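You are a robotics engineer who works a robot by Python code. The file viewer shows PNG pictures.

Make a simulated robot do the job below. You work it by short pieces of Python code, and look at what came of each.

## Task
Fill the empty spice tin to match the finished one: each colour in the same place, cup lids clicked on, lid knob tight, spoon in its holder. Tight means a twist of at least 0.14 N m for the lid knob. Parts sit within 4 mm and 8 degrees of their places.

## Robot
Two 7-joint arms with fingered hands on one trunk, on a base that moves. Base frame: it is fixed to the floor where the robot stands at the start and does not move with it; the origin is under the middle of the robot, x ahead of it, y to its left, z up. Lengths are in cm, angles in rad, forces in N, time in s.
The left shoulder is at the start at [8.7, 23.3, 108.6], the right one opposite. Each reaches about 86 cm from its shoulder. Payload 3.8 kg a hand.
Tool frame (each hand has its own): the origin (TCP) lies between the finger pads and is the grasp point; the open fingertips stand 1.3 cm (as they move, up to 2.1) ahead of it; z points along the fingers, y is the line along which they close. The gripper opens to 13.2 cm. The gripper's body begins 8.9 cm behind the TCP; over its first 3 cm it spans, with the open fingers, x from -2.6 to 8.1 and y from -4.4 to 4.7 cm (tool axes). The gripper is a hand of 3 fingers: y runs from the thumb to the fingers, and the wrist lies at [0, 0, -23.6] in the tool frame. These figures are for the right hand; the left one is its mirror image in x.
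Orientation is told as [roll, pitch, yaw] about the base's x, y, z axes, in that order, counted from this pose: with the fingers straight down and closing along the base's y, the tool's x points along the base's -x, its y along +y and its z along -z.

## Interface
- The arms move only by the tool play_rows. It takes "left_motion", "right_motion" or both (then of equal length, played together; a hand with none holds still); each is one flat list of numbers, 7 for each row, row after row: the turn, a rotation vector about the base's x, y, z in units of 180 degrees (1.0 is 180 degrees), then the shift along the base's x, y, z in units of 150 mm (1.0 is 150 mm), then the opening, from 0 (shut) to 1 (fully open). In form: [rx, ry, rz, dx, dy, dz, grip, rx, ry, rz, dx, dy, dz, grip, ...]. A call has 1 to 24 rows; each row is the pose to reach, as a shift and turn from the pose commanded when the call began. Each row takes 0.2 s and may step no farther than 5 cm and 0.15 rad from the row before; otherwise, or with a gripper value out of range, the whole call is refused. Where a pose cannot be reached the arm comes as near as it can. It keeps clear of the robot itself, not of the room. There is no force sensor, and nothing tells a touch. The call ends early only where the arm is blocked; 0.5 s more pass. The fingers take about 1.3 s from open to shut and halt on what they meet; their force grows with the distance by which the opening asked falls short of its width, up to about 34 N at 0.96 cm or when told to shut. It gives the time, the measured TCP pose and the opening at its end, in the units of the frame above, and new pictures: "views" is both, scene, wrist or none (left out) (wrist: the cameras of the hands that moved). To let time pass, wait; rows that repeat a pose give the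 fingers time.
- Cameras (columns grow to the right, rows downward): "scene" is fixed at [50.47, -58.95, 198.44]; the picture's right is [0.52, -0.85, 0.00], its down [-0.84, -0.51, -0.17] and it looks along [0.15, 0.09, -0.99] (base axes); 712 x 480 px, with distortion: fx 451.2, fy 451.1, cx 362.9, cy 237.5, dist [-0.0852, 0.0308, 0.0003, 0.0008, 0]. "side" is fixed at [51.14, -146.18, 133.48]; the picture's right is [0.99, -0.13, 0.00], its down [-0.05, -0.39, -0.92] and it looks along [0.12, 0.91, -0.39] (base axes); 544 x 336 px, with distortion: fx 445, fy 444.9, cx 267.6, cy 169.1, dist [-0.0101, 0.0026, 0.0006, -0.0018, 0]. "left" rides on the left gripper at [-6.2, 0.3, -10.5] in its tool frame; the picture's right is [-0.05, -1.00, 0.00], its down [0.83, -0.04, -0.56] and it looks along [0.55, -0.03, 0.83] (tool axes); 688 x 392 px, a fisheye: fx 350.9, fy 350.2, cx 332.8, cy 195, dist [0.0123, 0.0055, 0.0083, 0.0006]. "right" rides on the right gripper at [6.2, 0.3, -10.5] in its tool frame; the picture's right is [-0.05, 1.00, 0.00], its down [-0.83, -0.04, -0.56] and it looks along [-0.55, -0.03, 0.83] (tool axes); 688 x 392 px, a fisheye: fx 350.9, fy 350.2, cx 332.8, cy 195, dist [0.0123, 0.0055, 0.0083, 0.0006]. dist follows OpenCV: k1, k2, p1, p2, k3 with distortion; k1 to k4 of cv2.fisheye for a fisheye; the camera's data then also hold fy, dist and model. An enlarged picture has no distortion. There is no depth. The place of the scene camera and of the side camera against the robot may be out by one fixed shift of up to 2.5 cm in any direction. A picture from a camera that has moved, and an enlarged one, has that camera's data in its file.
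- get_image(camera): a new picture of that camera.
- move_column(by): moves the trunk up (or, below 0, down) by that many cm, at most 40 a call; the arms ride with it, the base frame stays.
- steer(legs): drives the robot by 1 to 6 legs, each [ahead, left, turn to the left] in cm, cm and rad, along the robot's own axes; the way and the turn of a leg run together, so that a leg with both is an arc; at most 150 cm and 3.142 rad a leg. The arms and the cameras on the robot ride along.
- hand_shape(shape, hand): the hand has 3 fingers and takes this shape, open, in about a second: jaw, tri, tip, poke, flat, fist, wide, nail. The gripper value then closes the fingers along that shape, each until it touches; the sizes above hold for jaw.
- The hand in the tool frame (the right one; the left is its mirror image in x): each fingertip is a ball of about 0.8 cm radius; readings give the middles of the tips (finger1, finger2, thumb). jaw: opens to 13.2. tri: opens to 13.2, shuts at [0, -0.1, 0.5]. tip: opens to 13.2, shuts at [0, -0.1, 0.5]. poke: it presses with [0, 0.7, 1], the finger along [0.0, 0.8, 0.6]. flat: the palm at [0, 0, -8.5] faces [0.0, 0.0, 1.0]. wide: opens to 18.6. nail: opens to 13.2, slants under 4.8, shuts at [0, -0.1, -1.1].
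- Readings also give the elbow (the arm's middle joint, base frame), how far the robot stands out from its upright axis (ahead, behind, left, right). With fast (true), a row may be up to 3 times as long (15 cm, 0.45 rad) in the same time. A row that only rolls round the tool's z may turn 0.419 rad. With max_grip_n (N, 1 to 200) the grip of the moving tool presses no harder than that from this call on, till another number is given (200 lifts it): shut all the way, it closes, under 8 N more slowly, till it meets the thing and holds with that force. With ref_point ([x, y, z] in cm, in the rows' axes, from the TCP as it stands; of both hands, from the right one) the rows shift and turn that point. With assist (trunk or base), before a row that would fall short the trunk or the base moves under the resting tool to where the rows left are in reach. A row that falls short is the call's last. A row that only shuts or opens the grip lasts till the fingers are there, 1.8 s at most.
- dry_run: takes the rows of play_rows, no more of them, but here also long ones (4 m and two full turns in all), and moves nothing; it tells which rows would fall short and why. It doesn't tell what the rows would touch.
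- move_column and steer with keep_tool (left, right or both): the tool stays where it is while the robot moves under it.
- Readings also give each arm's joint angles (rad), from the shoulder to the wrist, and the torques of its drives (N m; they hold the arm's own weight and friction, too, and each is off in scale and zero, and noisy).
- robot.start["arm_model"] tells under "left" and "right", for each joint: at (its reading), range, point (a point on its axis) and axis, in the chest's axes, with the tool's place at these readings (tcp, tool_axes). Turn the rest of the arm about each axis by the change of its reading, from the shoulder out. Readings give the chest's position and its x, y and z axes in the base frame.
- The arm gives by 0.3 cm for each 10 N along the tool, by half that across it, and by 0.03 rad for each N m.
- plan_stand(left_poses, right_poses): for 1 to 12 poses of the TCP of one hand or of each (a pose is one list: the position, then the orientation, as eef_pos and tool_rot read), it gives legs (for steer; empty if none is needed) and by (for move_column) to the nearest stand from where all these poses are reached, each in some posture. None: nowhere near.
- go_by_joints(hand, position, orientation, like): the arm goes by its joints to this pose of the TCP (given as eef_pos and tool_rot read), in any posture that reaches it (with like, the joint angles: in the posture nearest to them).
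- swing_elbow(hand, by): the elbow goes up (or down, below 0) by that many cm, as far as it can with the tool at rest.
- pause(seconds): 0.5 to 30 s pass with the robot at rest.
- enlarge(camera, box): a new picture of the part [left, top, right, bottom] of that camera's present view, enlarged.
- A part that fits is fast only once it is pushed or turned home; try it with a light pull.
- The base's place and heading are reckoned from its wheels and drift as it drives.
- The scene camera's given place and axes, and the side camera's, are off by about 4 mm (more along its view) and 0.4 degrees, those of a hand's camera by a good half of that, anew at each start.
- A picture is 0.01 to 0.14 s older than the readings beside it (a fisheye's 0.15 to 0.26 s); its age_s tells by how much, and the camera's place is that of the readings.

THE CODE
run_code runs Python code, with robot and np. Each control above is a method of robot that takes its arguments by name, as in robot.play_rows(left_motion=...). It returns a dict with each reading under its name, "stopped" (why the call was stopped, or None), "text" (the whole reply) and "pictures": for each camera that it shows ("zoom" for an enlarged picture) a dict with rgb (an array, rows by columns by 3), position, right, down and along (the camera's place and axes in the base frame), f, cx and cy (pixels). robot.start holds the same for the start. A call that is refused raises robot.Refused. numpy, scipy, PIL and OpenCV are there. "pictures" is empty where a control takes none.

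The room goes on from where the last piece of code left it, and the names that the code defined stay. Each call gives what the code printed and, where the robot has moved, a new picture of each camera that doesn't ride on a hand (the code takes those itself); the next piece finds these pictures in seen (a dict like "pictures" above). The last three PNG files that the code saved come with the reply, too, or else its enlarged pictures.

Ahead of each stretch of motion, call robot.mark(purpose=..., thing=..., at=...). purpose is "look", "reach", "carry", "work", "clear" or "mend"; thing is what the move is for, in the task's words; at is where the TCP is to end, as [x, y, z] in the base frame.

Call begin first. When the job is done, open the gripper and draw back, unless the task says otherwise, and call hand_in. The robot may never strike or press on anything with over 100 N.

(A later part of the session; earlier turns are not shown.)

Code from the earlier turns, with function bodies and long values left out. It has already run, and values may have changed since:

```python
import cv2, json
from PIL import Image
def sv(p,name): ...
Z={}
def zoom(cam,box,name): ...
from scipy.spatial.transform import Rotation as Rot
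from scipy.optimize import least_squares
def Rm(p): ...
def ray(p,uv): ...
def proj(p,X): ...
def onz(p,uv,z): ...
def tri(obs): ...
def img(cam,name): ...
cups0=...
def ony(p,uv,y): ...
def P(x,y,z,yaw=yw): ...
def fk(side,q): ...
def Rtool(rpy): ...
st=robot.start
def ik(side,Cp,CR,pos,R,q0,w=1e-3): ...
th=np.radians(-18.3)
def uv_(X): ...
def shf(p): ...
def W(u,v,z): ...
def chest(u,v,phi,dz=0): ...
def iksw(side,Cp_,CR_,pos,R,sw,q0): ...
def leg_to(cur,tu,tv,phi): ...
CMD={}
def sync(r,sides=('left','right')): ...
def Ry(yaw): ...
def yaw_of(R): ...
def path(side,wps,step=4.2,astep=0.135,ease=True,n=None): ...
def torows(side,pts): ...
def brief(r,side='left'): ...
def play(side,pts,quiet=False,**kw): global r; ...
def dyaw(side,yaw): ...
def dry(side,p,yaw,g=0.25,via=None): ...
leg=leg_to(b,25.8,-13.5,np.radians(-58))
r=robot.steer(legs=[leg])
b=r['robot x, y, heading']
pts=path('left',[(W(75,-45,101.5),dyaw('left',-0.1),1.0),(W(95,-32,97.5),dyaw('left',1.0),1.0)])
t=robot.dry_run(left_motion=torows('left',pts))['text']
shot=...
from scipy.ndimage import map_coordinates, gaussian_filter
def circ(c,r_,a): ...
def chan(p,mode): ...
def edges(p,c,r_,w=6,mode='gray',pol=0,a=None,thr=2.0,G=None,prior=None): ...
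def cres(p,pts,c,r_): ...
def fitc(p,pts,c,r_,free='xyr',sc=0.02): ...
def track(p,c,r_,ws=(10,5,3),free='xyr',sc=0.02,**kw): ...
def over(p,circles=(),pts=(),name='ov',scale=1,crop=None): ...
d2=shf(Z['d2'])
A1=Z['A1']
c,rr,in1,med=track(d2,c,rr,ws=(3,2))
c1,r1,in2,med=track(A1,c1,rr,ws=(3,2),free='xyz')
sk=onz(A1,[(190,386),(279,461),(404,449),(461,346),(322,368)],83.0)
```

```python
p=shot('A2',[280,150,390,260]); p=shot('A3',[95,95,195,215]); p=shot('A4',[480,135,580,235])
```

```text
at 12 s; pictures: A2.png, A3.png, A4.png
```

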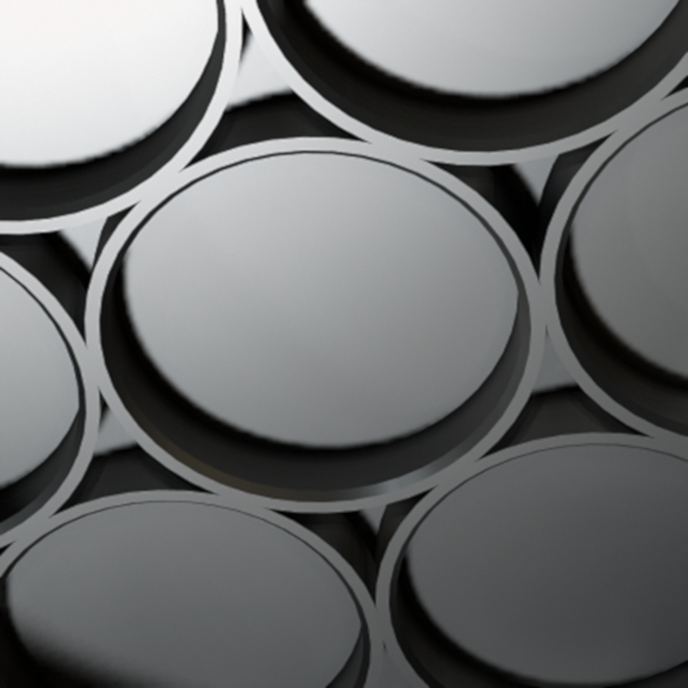

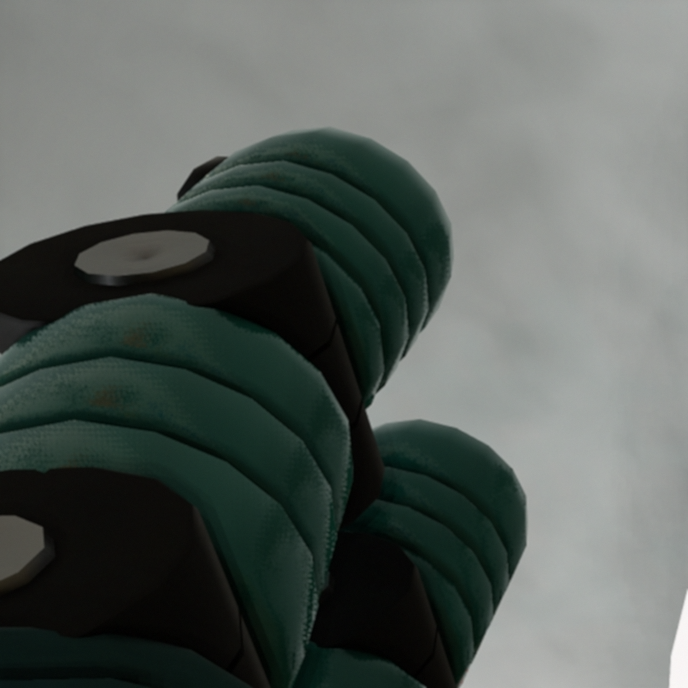

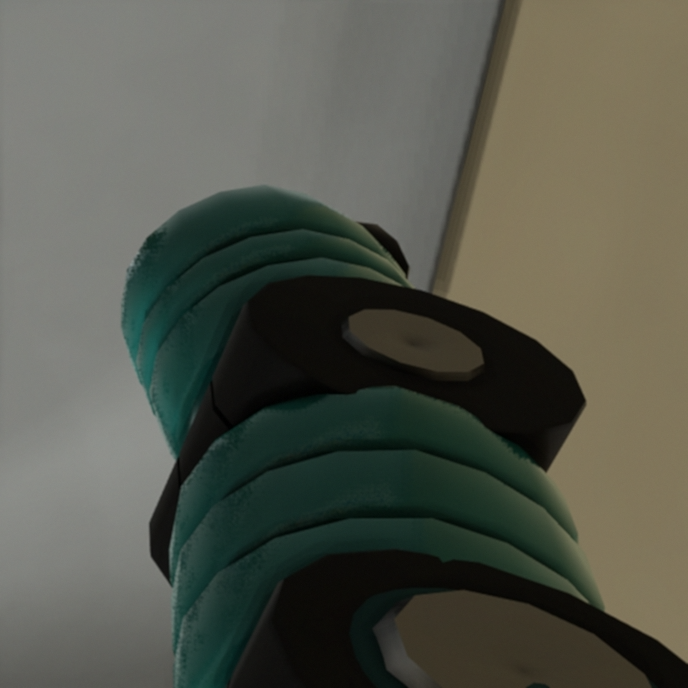

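```python
def socks(c,ang,pitch): return [np.array(c,float)]+[np.array([c[0]+pitch*np.cos(ang+i*np.pi/3),c[1]+pitch*np.sin(ang+i*np.pi/3),c[2]]) for i in range(6)]
def fitsock(p,c,ang,pitch,rr,free,ws=(4,3,2),idx=range(7),thr=4):
    G=chan(p,'gray'); d=dict(x=c[0],y=c[1],z=c[2],a=ang,p=pitch,r=rr)
    for w in ws:
        cs=socks([d['x'],d['y'],d['z']],d['a'],d['p']); E={i:edges(p,cs[i],d['r'],w=w,pol=1,G=G,thr=thr) for i in idx}; E={i:e for i,e in E.items() if len(e)>3}
        def f(x):
            dd=dict(d); dd.update(zip(free,x)); cs=socks([dd['x'],dd['y'],dd['z']],dd['a'],dd['p'])
            return np.concatenate([cres(p,e,cs[i],dd['r']) for i,e in E.items()])
        s=least_squares(f,[d[k] for k in free],loss='cauchy',f_scale=0.02); d.update(zip(free,s.x))
    return d,E,np.median(np.abs(s.fun))
ds,E,med=fitsock(d2,[76.1,-66.25,83.1],np.radians(162.8),6.36,2.97,'xyapr'); print(ds,np.degrees(ds['a']),med)
over(d2,[(c_,ds['r']) for c_ in socks([ds['x'],ds['y'],ds['z']],ds['a'],ds['p'])],E.values(),'o1',2,[150,60,520,440])
dh,E,med=fitsock(A1,[74.58,-69.65,83.3],np.radians(159.8),ds['p'],2.97,'xyzar'); print(dh,np.degrees(dh['a']),med)
over(A1,[(c_,dh['r']) for c_ in socks([dh['x'],dh['y'],dh['z']],dh['a'],dh['p'])],E.values(),'o2',2,[100,200,560,530])
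A2=Z['A2']
print(onz(A2,[(100,325),(532,320),(85,325),(546,320),(315,152),(315,498),(315,483)],dh['z'])-[dh['x'],dh['y'],0])
# fingertips in the camera
Rt=Rtool(A1['rot']); T=A1['eef']+A1['tips']@Rt.T
print(proj(Z['A3'],T[:2]),proj(Z['A4'],T[2]))
for nm,i in(('A3',0),('A3',1),('A4',2)): print(Z[nm]['f']*0.8/((T[i]-A1['position'])@A1['along']))
```

```text
{'x': np.float64(76.05369233801495), 'y': np.float64(-66.29547565272247), 'z': 83.1, 'a': np.float64(2.8326824534296517), 'p': np.float64(6.377782239538345), 'r': np.float64(3.0039667538671617)} 162.30074928228242 0.008264386642979016
{'x': np.float64(74.58362124013539), 'y': np.float64(-69.6262568470757), 'z': np.float64(83.54635885478952), 'a': np.float64(2.796474850298043), 'p': np.float64(6.377782239538345), 'r': np.float64(3.0066383218954273)} 160.22620643655657 0.013072466788722537
[[-2.532  1.606 83.546]
 [ 2.737 -1.298 83.546]
 [-2.714  1.71  83.546]
 [ 2.906 -1.394 83.546]
 [ 1.462  2.537 83.546]
 [-1.478 -2.568 83.546]
 [-1.337 -2.322 83.546]]
[[315.805 240.079]
 [402.897 523.944]] [[220.538 307.135]]
113.42121573292151
101.80209902313509
106.71942994068998
at 12 s; pictures: o1.png, o2.png
```

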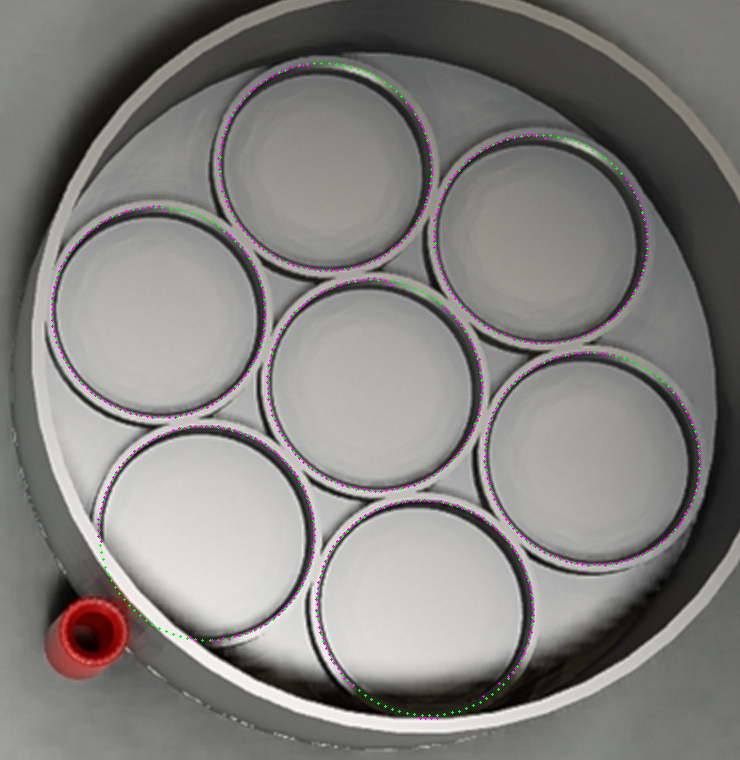

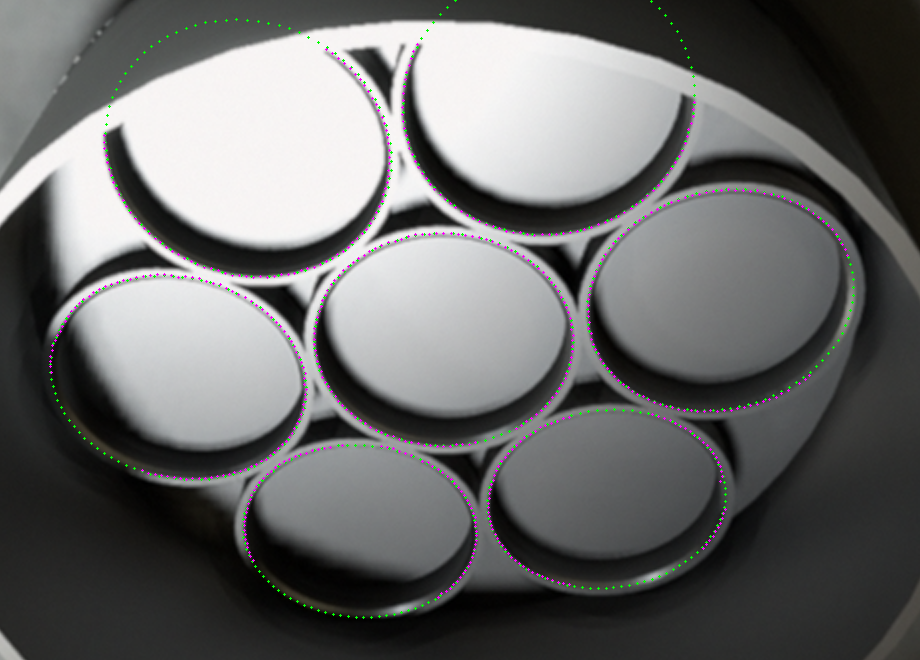

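```python
MR=[];MT=[]
def addmount(p,eef,rot):
    Rt=Rtool(rot); MT.append(Rt.T@(p['position']-np.array(eef))); MR.append(Rm(p)@Rt)
addmount(Z['l0'],st['left_eef_pos'],st['left_tool_rot']); addmount(Z['l1'],[38.21,-66.95,103.41],[0,0.001,-0.875]); addmount(A1,A1['eef'],A1['rot'])
pr=Z['r0'];Rt=Rtool(st['right_tool_rot']); print('right',Rt.T@(pr['position']-np.array(st['right_eef_pos'])),Rm(pr)@Rt)
print(np.array(MT)); print(np.array(MR))
RC=Rot.from_matrix(np.array(MR)).mean().as_matrix()   # rows: camera axes in tool frame
def toolcam(p,t,RC_=None):
    q=dict(p); Rc=RC if RC_ is None else RC_; q['position']=np.array(t,float); q['right'],q['down'],q['along']=Rc; return q
sil=[('A3',0,[(228,157),(275,134),(325,127),(385,150),(428,187),(448,225),(451,270)]),('A3',1,[(380,426),(420,419),(480,440),(513,468),(526,510)]),('A4',2,[(340,211),(300,194),(265,185),(205,196),(160,226),(128,268),(122,320)])]
def f(x):
    o=[]
    for nm,i,P_ in sil:
        q=toolcam(Z[nm],x[:3]); d=ray(q,P_); o+=list(np.linalg.norm(np.cross(A1['tips'][i]-x[:3],d),axis=1)-x[3])
    return o
s=least_squares(f,[-6.2,.3,-10.5,.8]); print(s.x,np.round(s.fun,3))
dlt=dh['a']-ds['a']; Rd=Rot.from_euler('z',dlt).as_matrix()
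def m2o(X): return (np.array(X,float)-[ds['x'],ds['y'],0])@Rd.T+[dh['x'],dh['y'],0]
a1s=shf(Z['a1']); MAPL={};MAPC={}
for k,v in dict(L1=(155,260),L2=(307,168),L3=(294,353),L4=(404,371),L5=(458,326),L6=(521,282)).items():
    c,rr,inl,med=track(a1s,onz(a1s,v,83.3),2.7,ws=(3,2),mode='blue',pol=-1); MAPL[k]=c; print(k,c,round(rr,3),round(med,3),m2o(c),uv_(c))
for k,v in cups0.items():
    MAPC[k]=onz(a1s,v,86.3); print(k,MAPC[k],m2o(MAPC[k]),uv_(MAPC[k]))
```

```text
right [  6.22    0.323 -10.64 ] [[-0.049  0.999 -0.002]
 [-0.83  -0.042 -0.555]
 [-0.555 -0.026  0.832]]
[[ -6.079   0.206 -10.426]
 [ -6.244   0.392 -10.596]
 [ -6.148   0.216 -10.555]]
[[[-0.053 -0.999  0.001]
  [ 0.832 -0.044 -0.553]
  [ 0.553 -0.029  0.833]]

 [[-0.053 -0.999 -0.   ]
  [ 0.831 -0.044 -0.555]
  [ 0.554 -0.029  0.832]]

 [[-0.053 -0.999 -0.001]
  [ 0.829 -0.044 -0.558]
  [ 0.557 -0.03   0.83 ]]]
[ -6.043   0.321 -10.539   0.782] [-0.059 -0.08  -0.062 -0.08  -0.058 -0.031  0.001 -0.034 -0.     0.     0.027  0.008  0.102  0.076  0.086  0.051  0.014  0.02   0.02 ]
L1 [ 82.007 -13.655  83.3  ] 2.764 0.02 [ 82.438 -17.236  83.3  ] [82.147 12.785 83.3  ]
L2 [ 96.738 -20.629  83.3  ] 2.773 0.023 [ 96.908 -24.738  83.3  ] [98.323 10.79  83.3  ]
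L3 [ 80.997 -29.114  83.3  ] 2.763 0.02 [ 80.87  -32.648  83.3  ] [86.042 -2.209 83.3  ]
L4 [ 84.77  -38.413  83.3  ] 2.763 0.017 [ 84.304 -42.078  83.3  ] [92.545 -9.853 83.3  ]
L5 [ 90.888 -40.364  83.3  ] 2.769 0.021 [ 90.347 -44.249  83.3  ] [98.966 -9.785 83.3  ]
L6 [ 97.435 -43.064  83.3  ] 2.771 0.019 [ 96.792 -47.184  83.3  ] [106.029 -10.292  83.3  ]
green [104.098 -20.21   86.3  ] [104.278 -24.586  86.3  ] [105.179  13.498  86.3  ]
black [101.815 -27.551  86.3  ] [101.73  -31.839  86.3  ] [105.316   5.812  86.3  ]
brown [ 96.464 -34.248  86.3  ] [ 96.141 -38.338  86.3  ] [102.339  -2.227  86.3  ]
yellow [ 88.407 -31.688  86.3  ] [ 88.181 -35.489  86.3  ] [93.885 -2.327 86.3  ]
white [ 88.211 -23.257  86.3  ] [ 88.291 -27.056  86.3  ] [91.053  5.617 86.3  ]
red [ 90.595 -15.824  86.3  ] [ 90.942 -19.715  86.3  ] [90.982 13.422 86.3  ]
orange [ 78.362 -35.325  86.3  ] [ 78.011 -38.76   86.3  ] [85.49  -8.933 86.3  ]
at 12 s; pictures: none, as the robot has not moved
```

```python
def tcp_for(obj,yaw,off,z):
    p=np.array(obj,float)-Ry(yaw)@np.array([off[0],off[1],0]); p[2]=z; return p
yaw=1.2; tgt=tcp_for(m2o(MAPL['L5']),yaw,(0,0.3),89.5)
p0=CMD['left']['p']; via=p0+0.55*(tgt-p0); via[2]=95.5
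pts=path('left',[(via,dyaw('left',yaw)*0.6,0.45),(tgt,dyaw('left',yaw),0.2)],step=3.5); print(len(pts))
play('left',pts)
p=shot('B0'); p=shot('B1',[230,20,430,220])
```

```text
7
t 13.7 stopped None pos [ 90.5  -44.26  89.33] err [-0.127  0.098 -0.17 ] rot [0.0, -0.002, 1.202] w 3.68
  tips [[-1.26, 2.3, 0.57], [1.27, 2.28, 0.61], [0.07, -3.19, 0.47]] 
  q [1.845, 2.054, -1.602, 1.477, -1.25, 1.417, 0.775] tau [5.16, 2.87, 9.45, -0.13, -0.26, 0.0, 0.06] elbow uvz [ 77.75    6.091 116.56 ] chest [21.1, -24.94, 107.34]
at 14 s; pictures: scene, side, B0.png, B1.png
```

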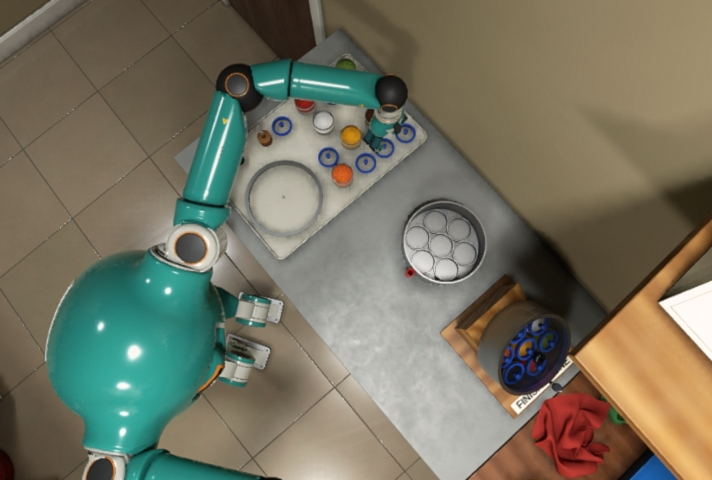

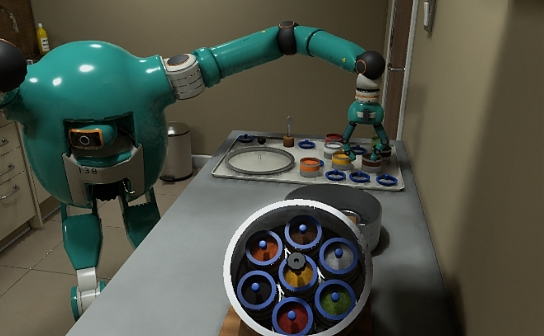

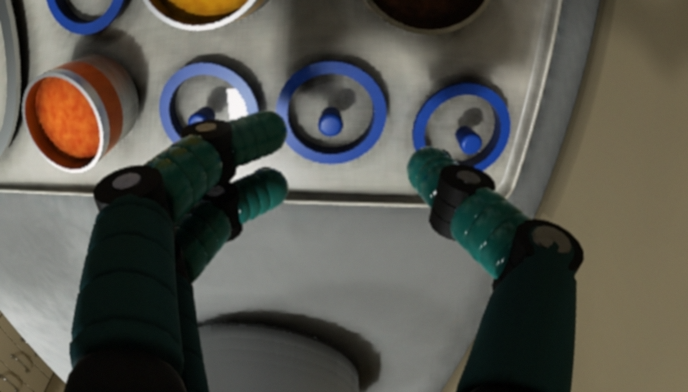

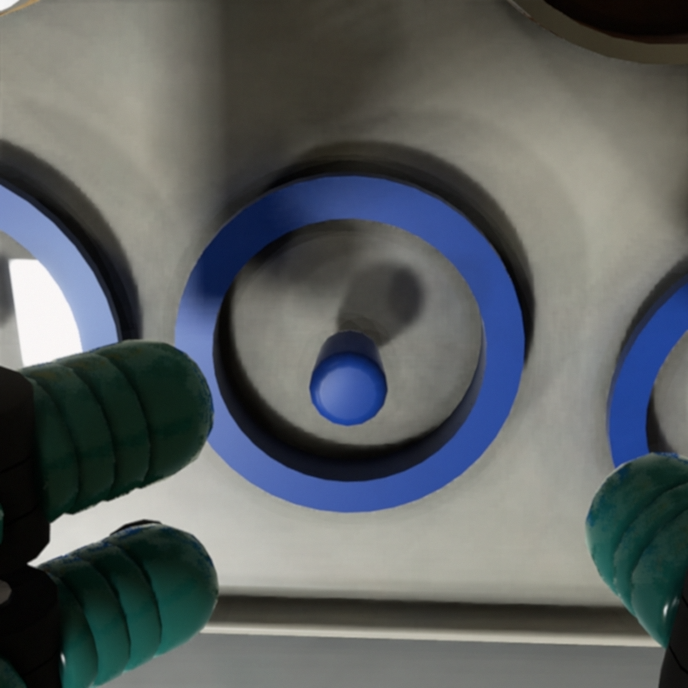

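```python
rr_=robot.get_image(camera='left'); print({k:v for k,v in rr_.items() if k!='pictures'})
TC=np.array([-6.1,0.3,-10.53])
def onx(p,uv,x):
    d=ray(p,uv); t=(x-p['position'][0])/d[:,0]; return np.squeeze(p['position']+d*t[:,None])
q=toolcam(Z['B0'],TC); print('finger joints',onx(q,[(205,128),(126,181)],-2.3),'thumb',onx(q,[(465,174),(552,238)],-1.1))
print('tips pred',proj(toolcam(Z['B1'],TC),Z['B1']['tips']))
B1=Z['B1']
c,rr,inl,med=track(B1,onz(B1,(350,343),83.3),2.765,ws=(10,5,3),mode='blue',pol=-1,free='xyz'); print(c,rr,med,len(inl))
ci,ri,inl2,med=track(B1,c,2.15,ws=(10,5,3),mode='gray',pol=1,a=np.linspace(-2.6,-1.2,40),free='r'); print(ci,ri,med)
print('knob top',onz(B1,(348,389),c[2]+1.2),onz(B1,(348,389),c[2]+1.4))
_=over(B1,[(c,rr),(c,ri),(c+[0,0,1.25],.58),(c,.48)],[inl],'o1')
zoom('side',[330,90,410,190],'j1')
```

```text
{'stopped': None, 'text': 'taken', 'taken': ''}
finger joints [[-2.3    3.704 -1.709]
 [-2.3    4.679 -4.634]] thumb [[-1.1   -4.078 -1.525]
 [-1.1   -5.648 -4.587]]
tips pred [[149.41  403.454]
 [162.296 593.992]
 [622.835 535.742]]
[ 90.44  -44.18   83.485] 2.765 0.006336214907583626 110
[ 90.44  -44.18   83.485] 2.1766348792729326 0.003252665021700185
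knob top [ 90.414 -44.203  84.685] [ 90.44  -44.126  84.885]
j1 (333, 544, 3) {'position': array([  51.19, -146.17,  133.48]), 'right': array([ 0.991, -0.134,  0.   ]), 'down': array([-0.052, -0.388, -0.92 ]), 'along': array([ 0.123,  0.912, -0.392]), 'f': 1477.9, 'cx': -69.1, 'cy': 263.3, 'age_s': 0.057}
at 14 s; pictures: o1.png, j1.png
```

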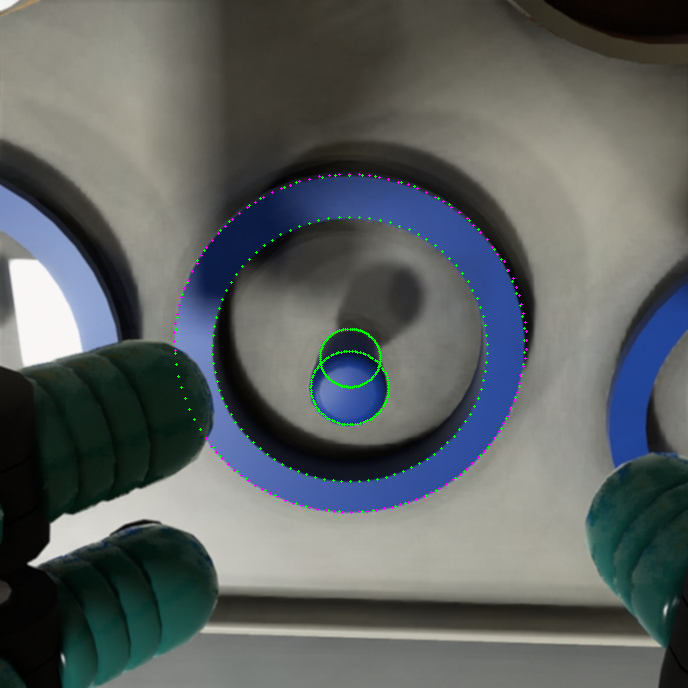

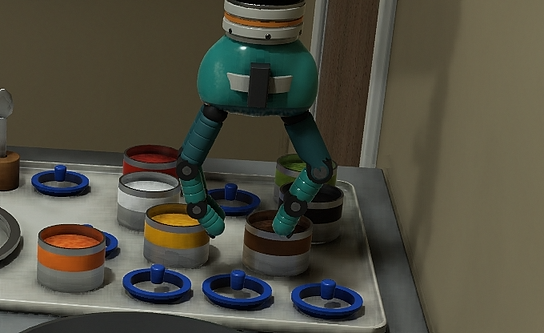

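```python
def vcam(p):
    """camera placed by the commanded position, measured turn and the calibrated mount"""
    q=dict(p); Rt=Rot.from_matrix([Rtool(p['rot']),Rm(p).T@RC]).mean().as_matrix()
    q['position']=p['cmdp']+Rt@TC; q['right'],q['down'],q['along']=RCc@Rt.T; q['Rt']=Rt; return q
RCc=RC.copy()
p=shot('B2',[230,20,450,240]); q=vcam(p)
print(robot.dry_run(left_motion=[0,0,0,0,0,0.001,0.2])['text'], CMD['left']['p']+p['tips']@CMD['left']['R'].T)
c,rr,inl,med=track(q,[90.5,-44.2,83.5],2.765,ws=(14,5,3),mode='blue',pol=-1,free='xyz'); print(c,med,len(inl),'tool',q['Rt'].T@(c-p['cmdp']))
I=over(toolcam(p,TC),[],[],'o1')
for t in p['tips']:
    qq=toolcam(p,TC); u=proj(qq,t)[0]; rad=p['f']*0.8/((t-TC)@RC[2]); cv2.circle(I,(int(u[0]),int(u[1])),int(rad),(255,255,0),1)
Image.fromarray(I).save('o1.png')
L5c=c.copy()
```

```text
every row is in reach
left fingertips at the last pose, as now bent (base frame): [[88.9, -42.3, 88.9], [88.0, -44.6, 88.9], [93.3, -45.3, 89.0]] [[ 88.94  -42.35   88.93 ]
 [ 88.042 -44.715  88.89 ]
 [ 93.575 -45.579  89.03 ]]
[ 90.541 -44.437  83.593] 0.007534638715902542 110 tool [0.12  0.048 5.907]
at 14 s; pictures: scene, side, B2.png, o1.png
```

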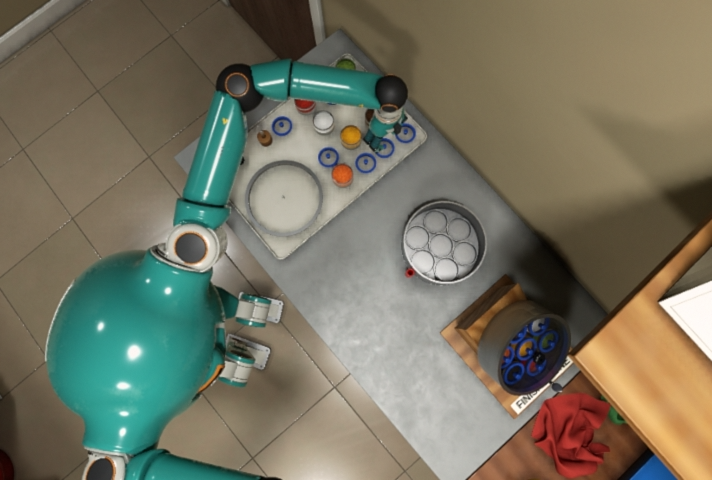

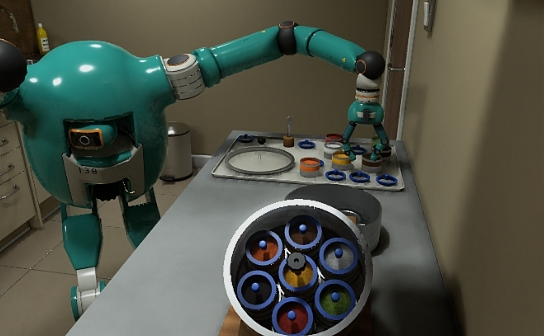

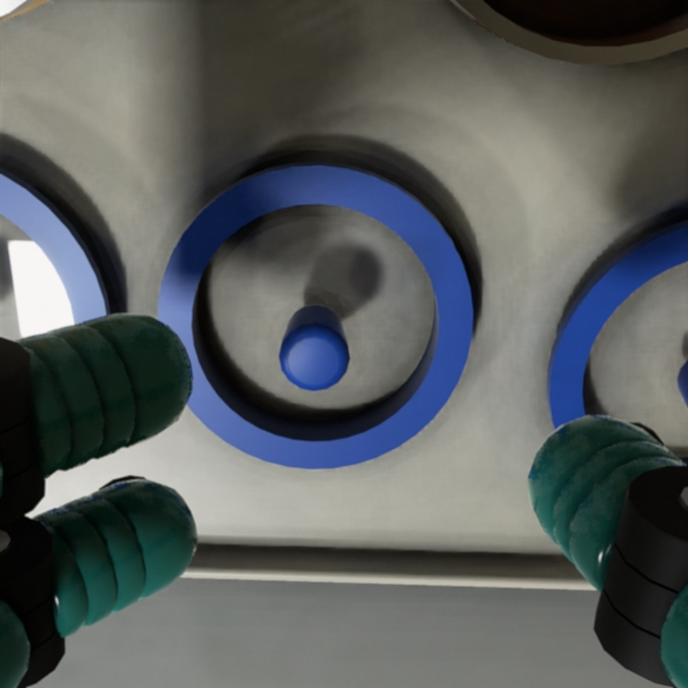

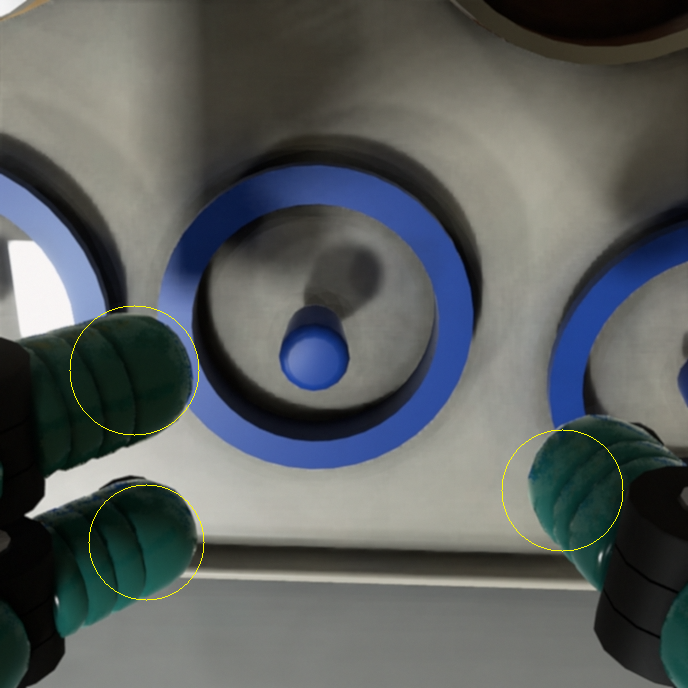

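```python
tgt=tcp_for(L5c,1.2,(0,0.2),L5c[2]+0.8+0.6+0.35)
pts=path('left',[(tgt,None,0.12)],step=1.6); print(len(pts),tgt)
play('left',pts)
p=shot('B3',[230,40,450,260]); q=vcam(p)
c,rr,inl,med=track(q,L5c,2.765,ws=(12,5,3),mode='blue',pol=-1,free='xyz'); print(c,med,len(inl),'tool',q['Rt'].T@(c-p['cmdp']))
def showtips(p,name='o1',circles=(),pts=()):
    I=over(vcam(p),circles,pts,name); qq=toolcam(p,TC,RCc)
    for t in p['tips']:
        u=proj(qq,t)[0]; rad=p['f']*0.8/((t-TC)@RCc[2]); cv2.circle(I,(int(u[0]),int(u[1])),int(rad),(255,255,0),1)
    Image.fromarray(I).save(name+'.png')
showtips(p,'o1',[(c,2.765)],[inl]); _=zoom('side',[345,135,385,190],'j1')
```

```text
4 [ 90.727 -44.509  85.343]
t 15.1 stopped None pos [ 90.8  -44.39  85.38] err [0.073 0.119 0.037] rot [0.0, -0.002, 1.202] w 1.72
  tips [[-1.22, 1.39, 0.42], [1.15, 1.55, 0.36], [-0.02, -1.49, 0.34]] 
  q [1.778, 2.019, -1.663, 1.473, -1.222, 1.29, 0.763] tau [5.87, 4.41, 9.12, -0.87, -0.09, -0.04, 0.04] elbow uvz [ 78.359   5.713 116.58 ] chest [21.1, -24.94, 107.34]
[ 90.298 -44.467  83.416] 0.006077532242512618 89 tool [0.119 0.414 1.928]
j1 (333, 544, 3) {'position': array([  51.19, -146.17,  133.48]), 'right': array([ 0.991, -0.134,  0.   ]), 'down': array([-0.052, -0.388, -0.92 ]), 'along': array([ 0.123,  0.912, -0.392]), 'f': 2690.0, 'cx': -318.1, 'cy': 206.5, 'age_s': 0.089}
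at 15 s; pictures: scene, side, B3.png, o1.png, j1.png
```

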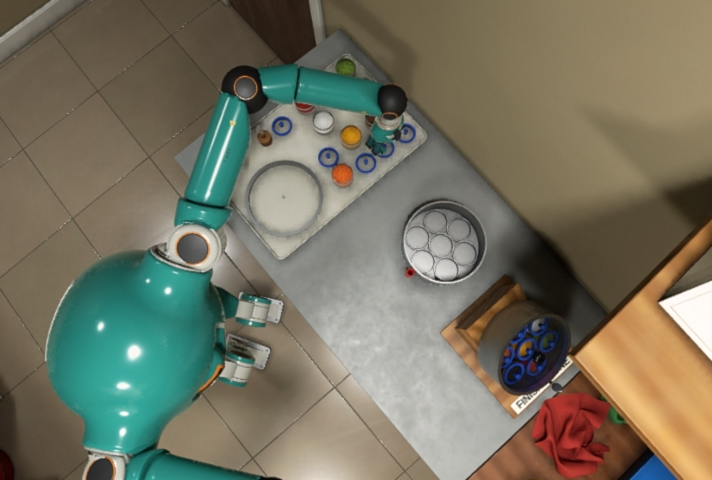

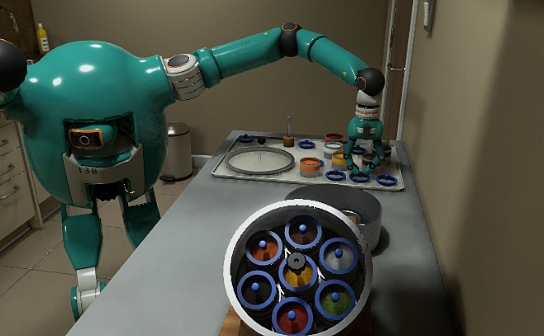

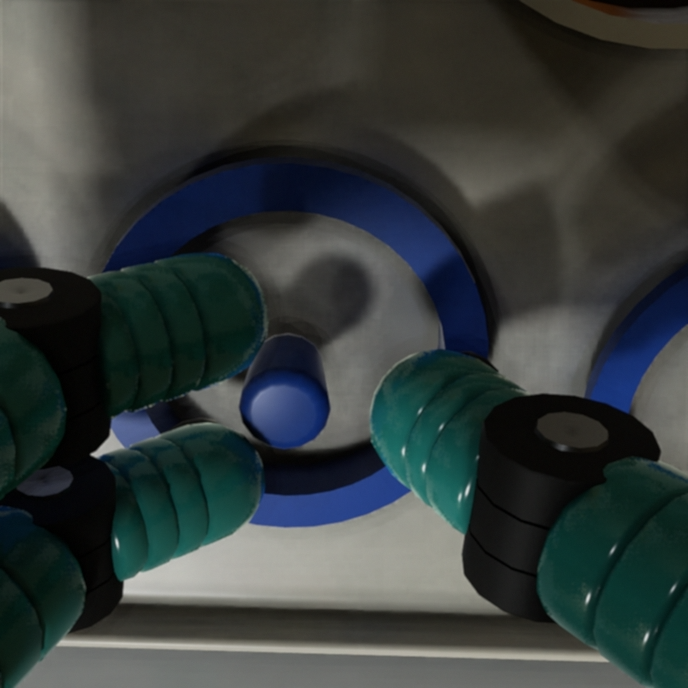

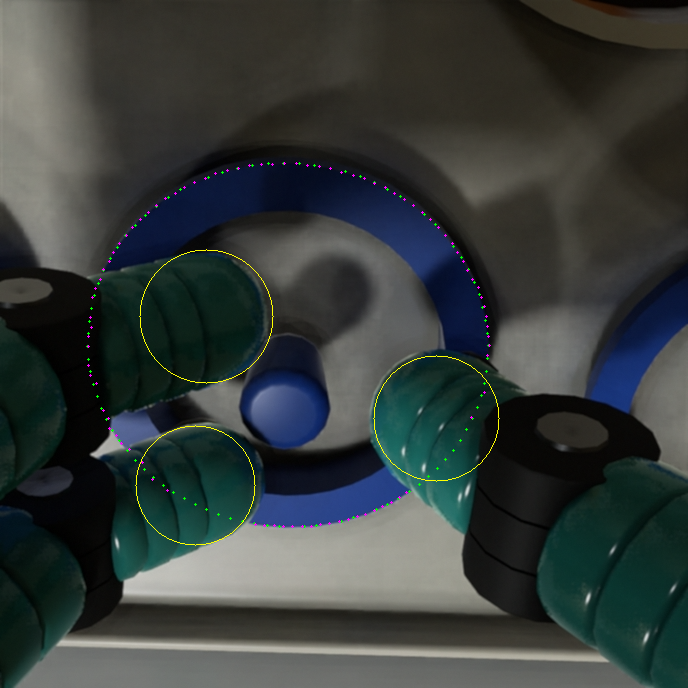

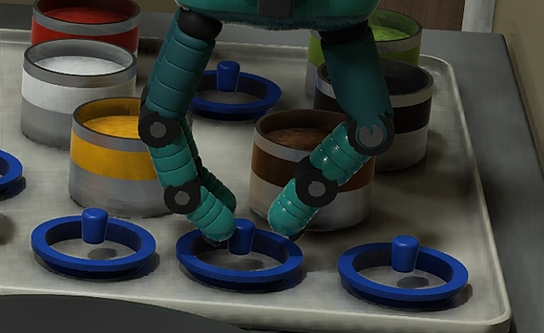

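```python
tgt=CMD['left']['p']+Ry(1.2)@np.array([0.1,0.1,0.6])
play('left',path('left',[(tgt,None,None)],step=0.5,ease=False)+[np.r_[tgt,0,0,0,0.0]],max_grip_n=25)
p=shot('B4',[230,40,450,260]); q=vcam(p)
c,rr,inl,med=track(q,c,2.765,ws=(16,6,3),mode='blue',pol=-1,free='xyz'); print(c,med,len(inl),'tool',q['Rt'].T@(c-p['cmdp']))
showtips(p,'o1',[(c,2.765)],[inl]); _=zoom('side',[345,135,385,190],'j1')
```

```text
t 17.1 stopped None pos [ 90.69 -44.44  84.96] err [0.092 0.126 0.217] rot [-0.002, -0.002, 1.202] w 0.04
  tips [[-1.13, 0.12, 0.24], [1.27, 0.12, 0.19], [0.01, -0.19, 0.0]] 
  q [1.77, 2.014, -1.67, 1.477, -1.22, 1.272, 0.766] tau [5.21, 4.14, 8.91, -0.64, -0.08, -0.07, 0.05] elbow uvz [ 78.586   5.188 116.39 ] chest [21.1, -24.93, 107.34]
[ 90.315 -44.53   83.256] 0.009461191279659165 13 tool [0.072 0.277 1.487]
j1 (333, 544, 3) {'position': array([  51.19, -146.17,  133.48]), 'right': array([ 0.991, -0.134,  0.   ]), 'down': array([-0.052, -0.388, -0.92 ]), 'along': array([ 0.123,  0.912, -0.392]), 'f': 2690.0, 'cx': -318.1, 'cy': 206.5, 'age_s': 0.089}
at 17 s; pictures: scene, side, B4.png, o1.png, j1.png
```

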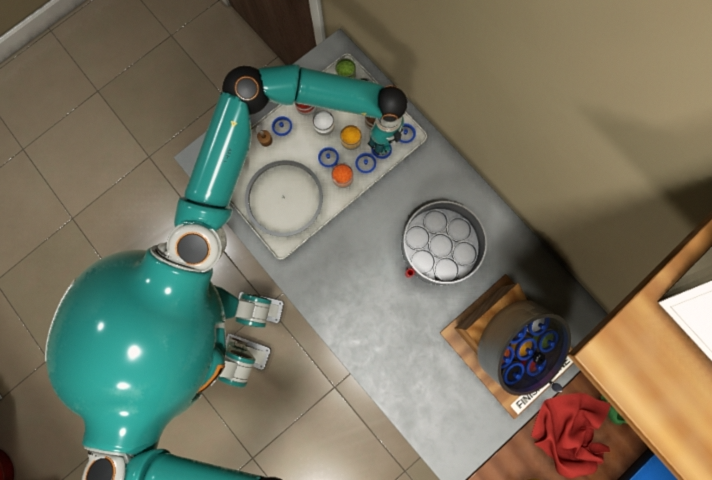

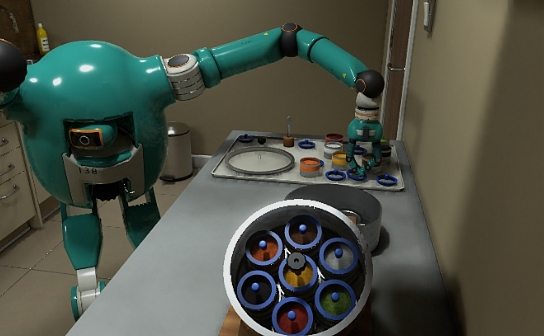

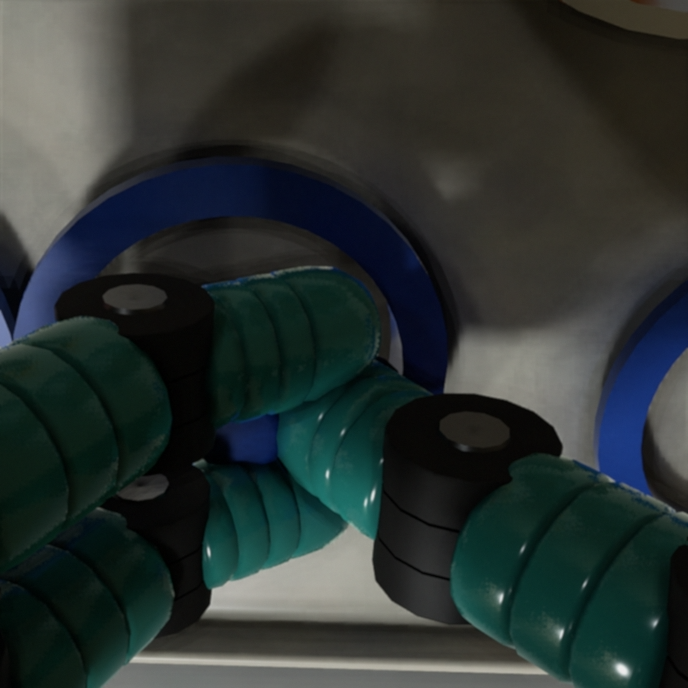

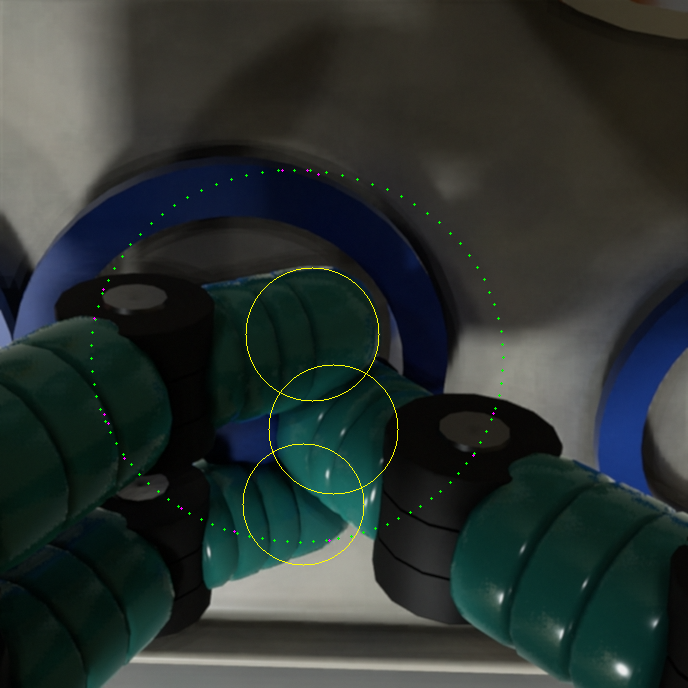

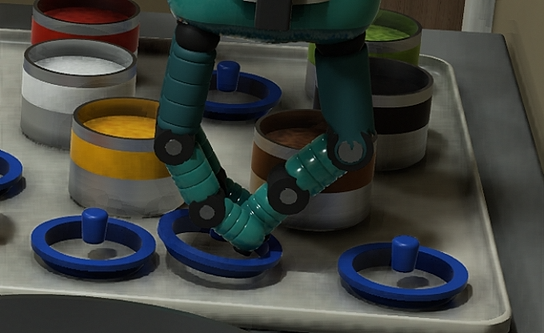

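```python
def circ3(c,tilt,r_,a):
    R=Rot.from_rotvec([tilt[0],tilt[1],0]).as_matrix(); return c+np.c_[r_*np.cos(a),r_*np.sin(a),0*a]@R.T
def cres3(p,pts,c,tilt,r_):
    n=Rot.from_rotvec([tilt[0],tilt[1],0]).as_matrix()[:,2]; d=ray(p,pts); t=((c-p['position'])@n)/(d@n); X=p['position']+d*t[:,None]
    return np.linalg.norm(X-c,axis=1)-r_
q=vcam(Z['B4'])
outer=np.array([(14,345),(25,290),(60,238),(110,197),(170,171),(235,166),(300,178),(365,215),(415,268),(440,320),(445,385)],float)
inner=np.array([(100,272),(140,238),(190,219),(240,216),(300,228),(350,260),(385,302),(400,345)],float)
s=least_squares(lambda x:np.r_[cres3(q,outer,x[:3],x[3:],2.765),cres3(q,inner,x[:3],x[3:],2.177)],np.r_[89.6,-44.2,83.6,0,0]); print(s.x,np.round(s.fun,2))
n=Rot.from_rotvec([*s.x[3:],0]).as_matrix()[:,2]
print('centre tool',q['Rt'].T@(s.x[:3]-q['cmdp']),'knob top',q['Rt'].T@(s.x[:3]+1.25*n-q['cmdp']),'n tool',q['Rt'].T@n)
p=shot('B5',[150,30,430,250]); _=zoom('side',[350,165,385,185],'j1')
```

```text
[ 89.605 -44.09   83.81    0.005   0.057] [ 0.    0.02 -0.01 -0.01  0.01 -0.01 -0.01 -0.04 -0.03 -0.01  0.   -0.02  0.01  0.01  0.01  0.03  0.02  0.03  0.02]
centre tool [-0.083  1.099  0.932] knob top [-0.106  1.029 -0.316] n tool [-0.018 -0.056 -0.998]
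j1 (333, 544, 3) {'position': array([  51.19, -146.17,  133.48]), 'right': array([ 0.991, -0.134,  0.   ]), 'down': array([-0.052, -0.388, -0.92 ]), 'along': array([ 0.123,  0.912, -0.392]), 'f': 6900.8, 'cx': -1280.1, 'cy': 74.8, 'age_s': 0.089}
at 17 s; pictures: B5.png, j1.png
```

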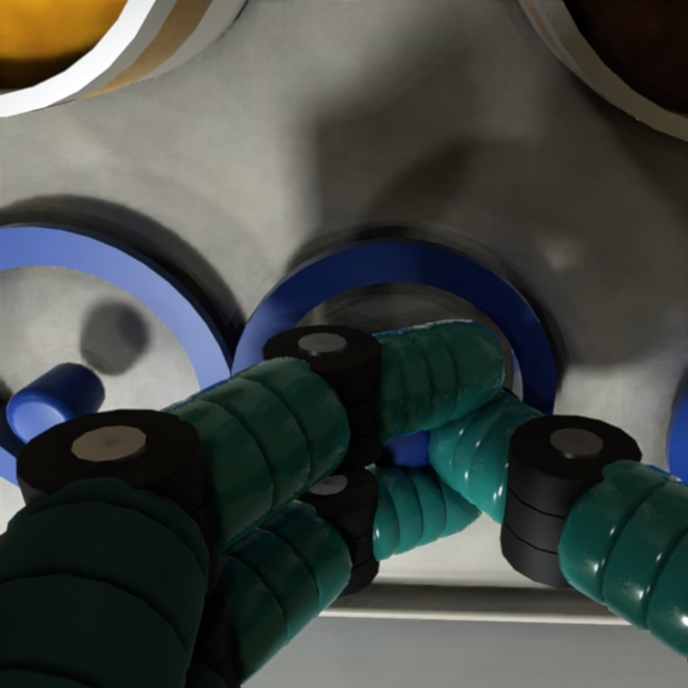

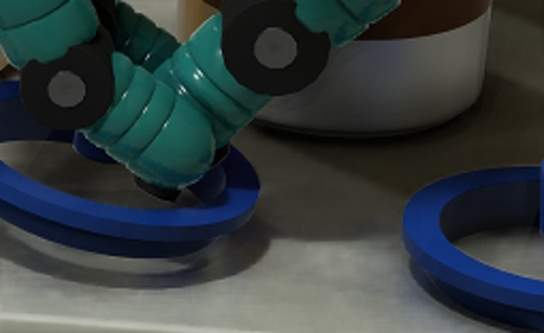

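```python
p0=CMD['left']['p'].copy(); tgt=p0+Ry(1.2)@np.array([0,-1.2,0.15])
robot.mark(purpose='mend',thing='cup lid',at=tgt.tolist())
pts=[np.r_[p0+(tgt-p0)*f_,0,0,0,g] for f_,g in((.2,.03),(.45,.07),(.7,.11),(.9,.14),(1,.15))]
play('left',pts)
p=shot('B6',[150,30,430,250]); showtips(p); _=zoom('side',[345,150,395,190],'j1')
```

```text
t 18.6 stopped None pos [ 91.69 -44.93  84.9 ] err [-0.026  0.071  0.307] rot [-0.002, 0.0, 1.202] w 2.36
  tips [[-1.19, 2.02, 0.38], [1.22, 1.95, 0.49], [-0.02, -1.85, 0.33]] 
  q [1.763, 1.986, -1.67, 1.415, -1.204, 1.276, 0.731] tau [4.59, 3.25, 6.53, 0.36, 0.13, 0.41, -0.06] elbow uvz [ 78.575   4.679 116.16 ] chest [21.07, -24.93, 107.34]
j1 (333, 544, 3) {'position': array([  51.19, -146.17,  133.48]), 'right': array([ 0.991, -0.134,  0.   ]), 'down': array([-0.052, -0.388, -0.92 ]), 'along': array([ 0.123,  0.912, -0.392]), 'f': 3699.4, 'cx': -581.1, 'cy': 159.1, 'age_s': 0.054}
at 19 s; pictures: scene, side, B6.png, o1.png, j1.png
```

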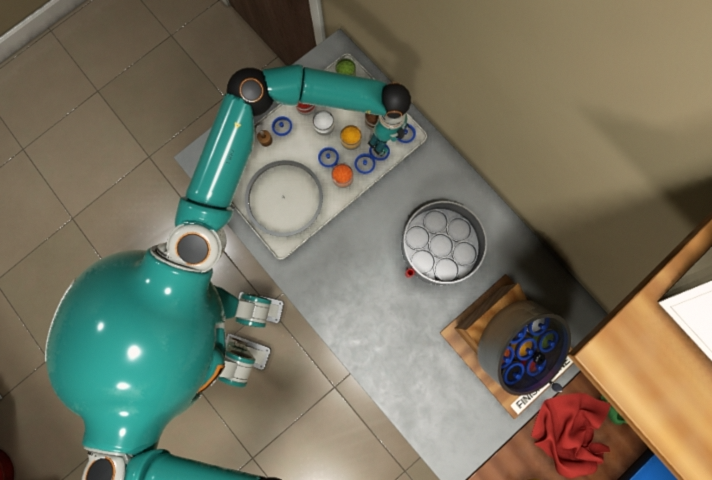

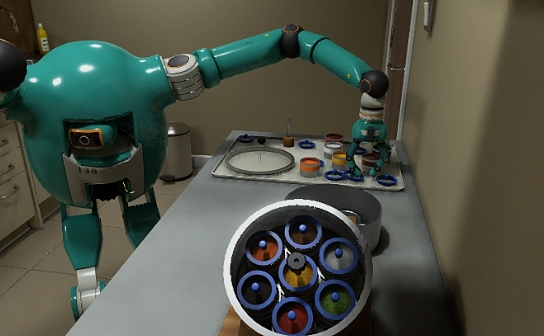

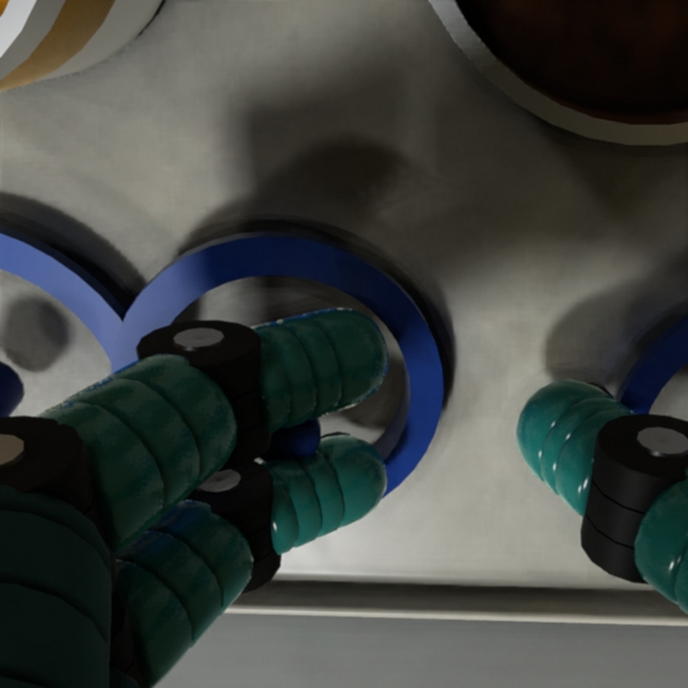

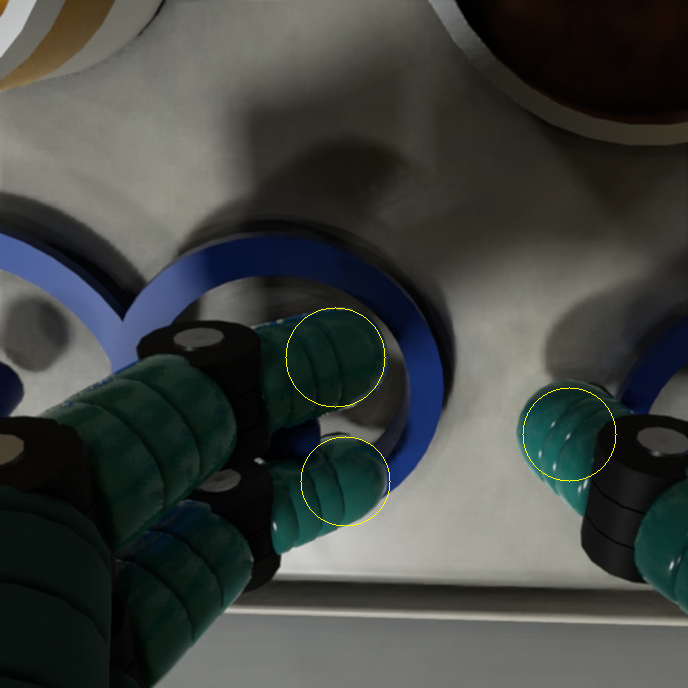

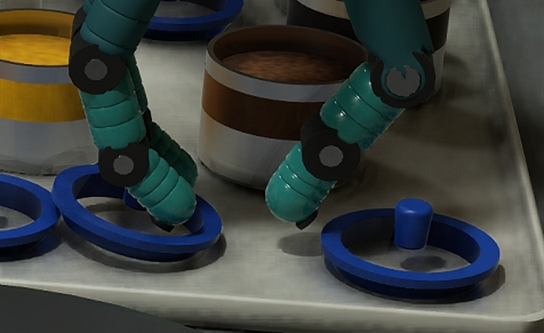

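```python
p0=CMD['left']['p'].copy(); up=p0+[0,0,0.8]; tgt=up+Ry(1.2)@np.array([0,-1.1,0])
robot.mark(purpose='mend',thing='cup lid',at=tgt.tolist())
play('left',[np.r_[p0+[0,0,.4],0,0,0,.15],np.r_[up,0,0,0,.15],np.r_[(up+tgt)/2,0,0,0,.15],np.r_[tgt,0,0,0,.15]])
p=shot('B7',[130,30,410,250]); showtips(p); _=zoom('side',[345,150,395,190],'j1')
```

```text
t 19.9 stopped None pos [ 92.69 -45.42  85.33] err [-0.051 -0.021 -0.063] rot [0.001, 0.0, 1.2] w 1.91
  tips [[-1.13, 1.93, 0.58], [1.23, 1.85, 0.54], [0.1, -1.89, 0.36]] 
  q [1.761, 1.96, -1.658, 1.353, -1.196, 1.304, 0.698] tau [5.78, 4.57, 9.36, -0.86, -0.22, -0.05, -0.02] elbow uvz [ 79.287   3.64  115.81 ] chest [21.11, -24.94, 107.34]
j1 (333, 544, 3) {'position': array([  51.19, -146.17,  133.48]), 'right': array([ 0.991, -0.134,  0.   ]), 'down': array([-0.052, -0.388, -0.92 ]), 'along': array([ 0.123,  0.912, -0.392]), 'f': 3699.4, 'cx': -581.1, 'cy': 159.1, 'age_s': 0.057}
at 20 s; pictures: scene, side, B7.png, o1.png, j1.png
```

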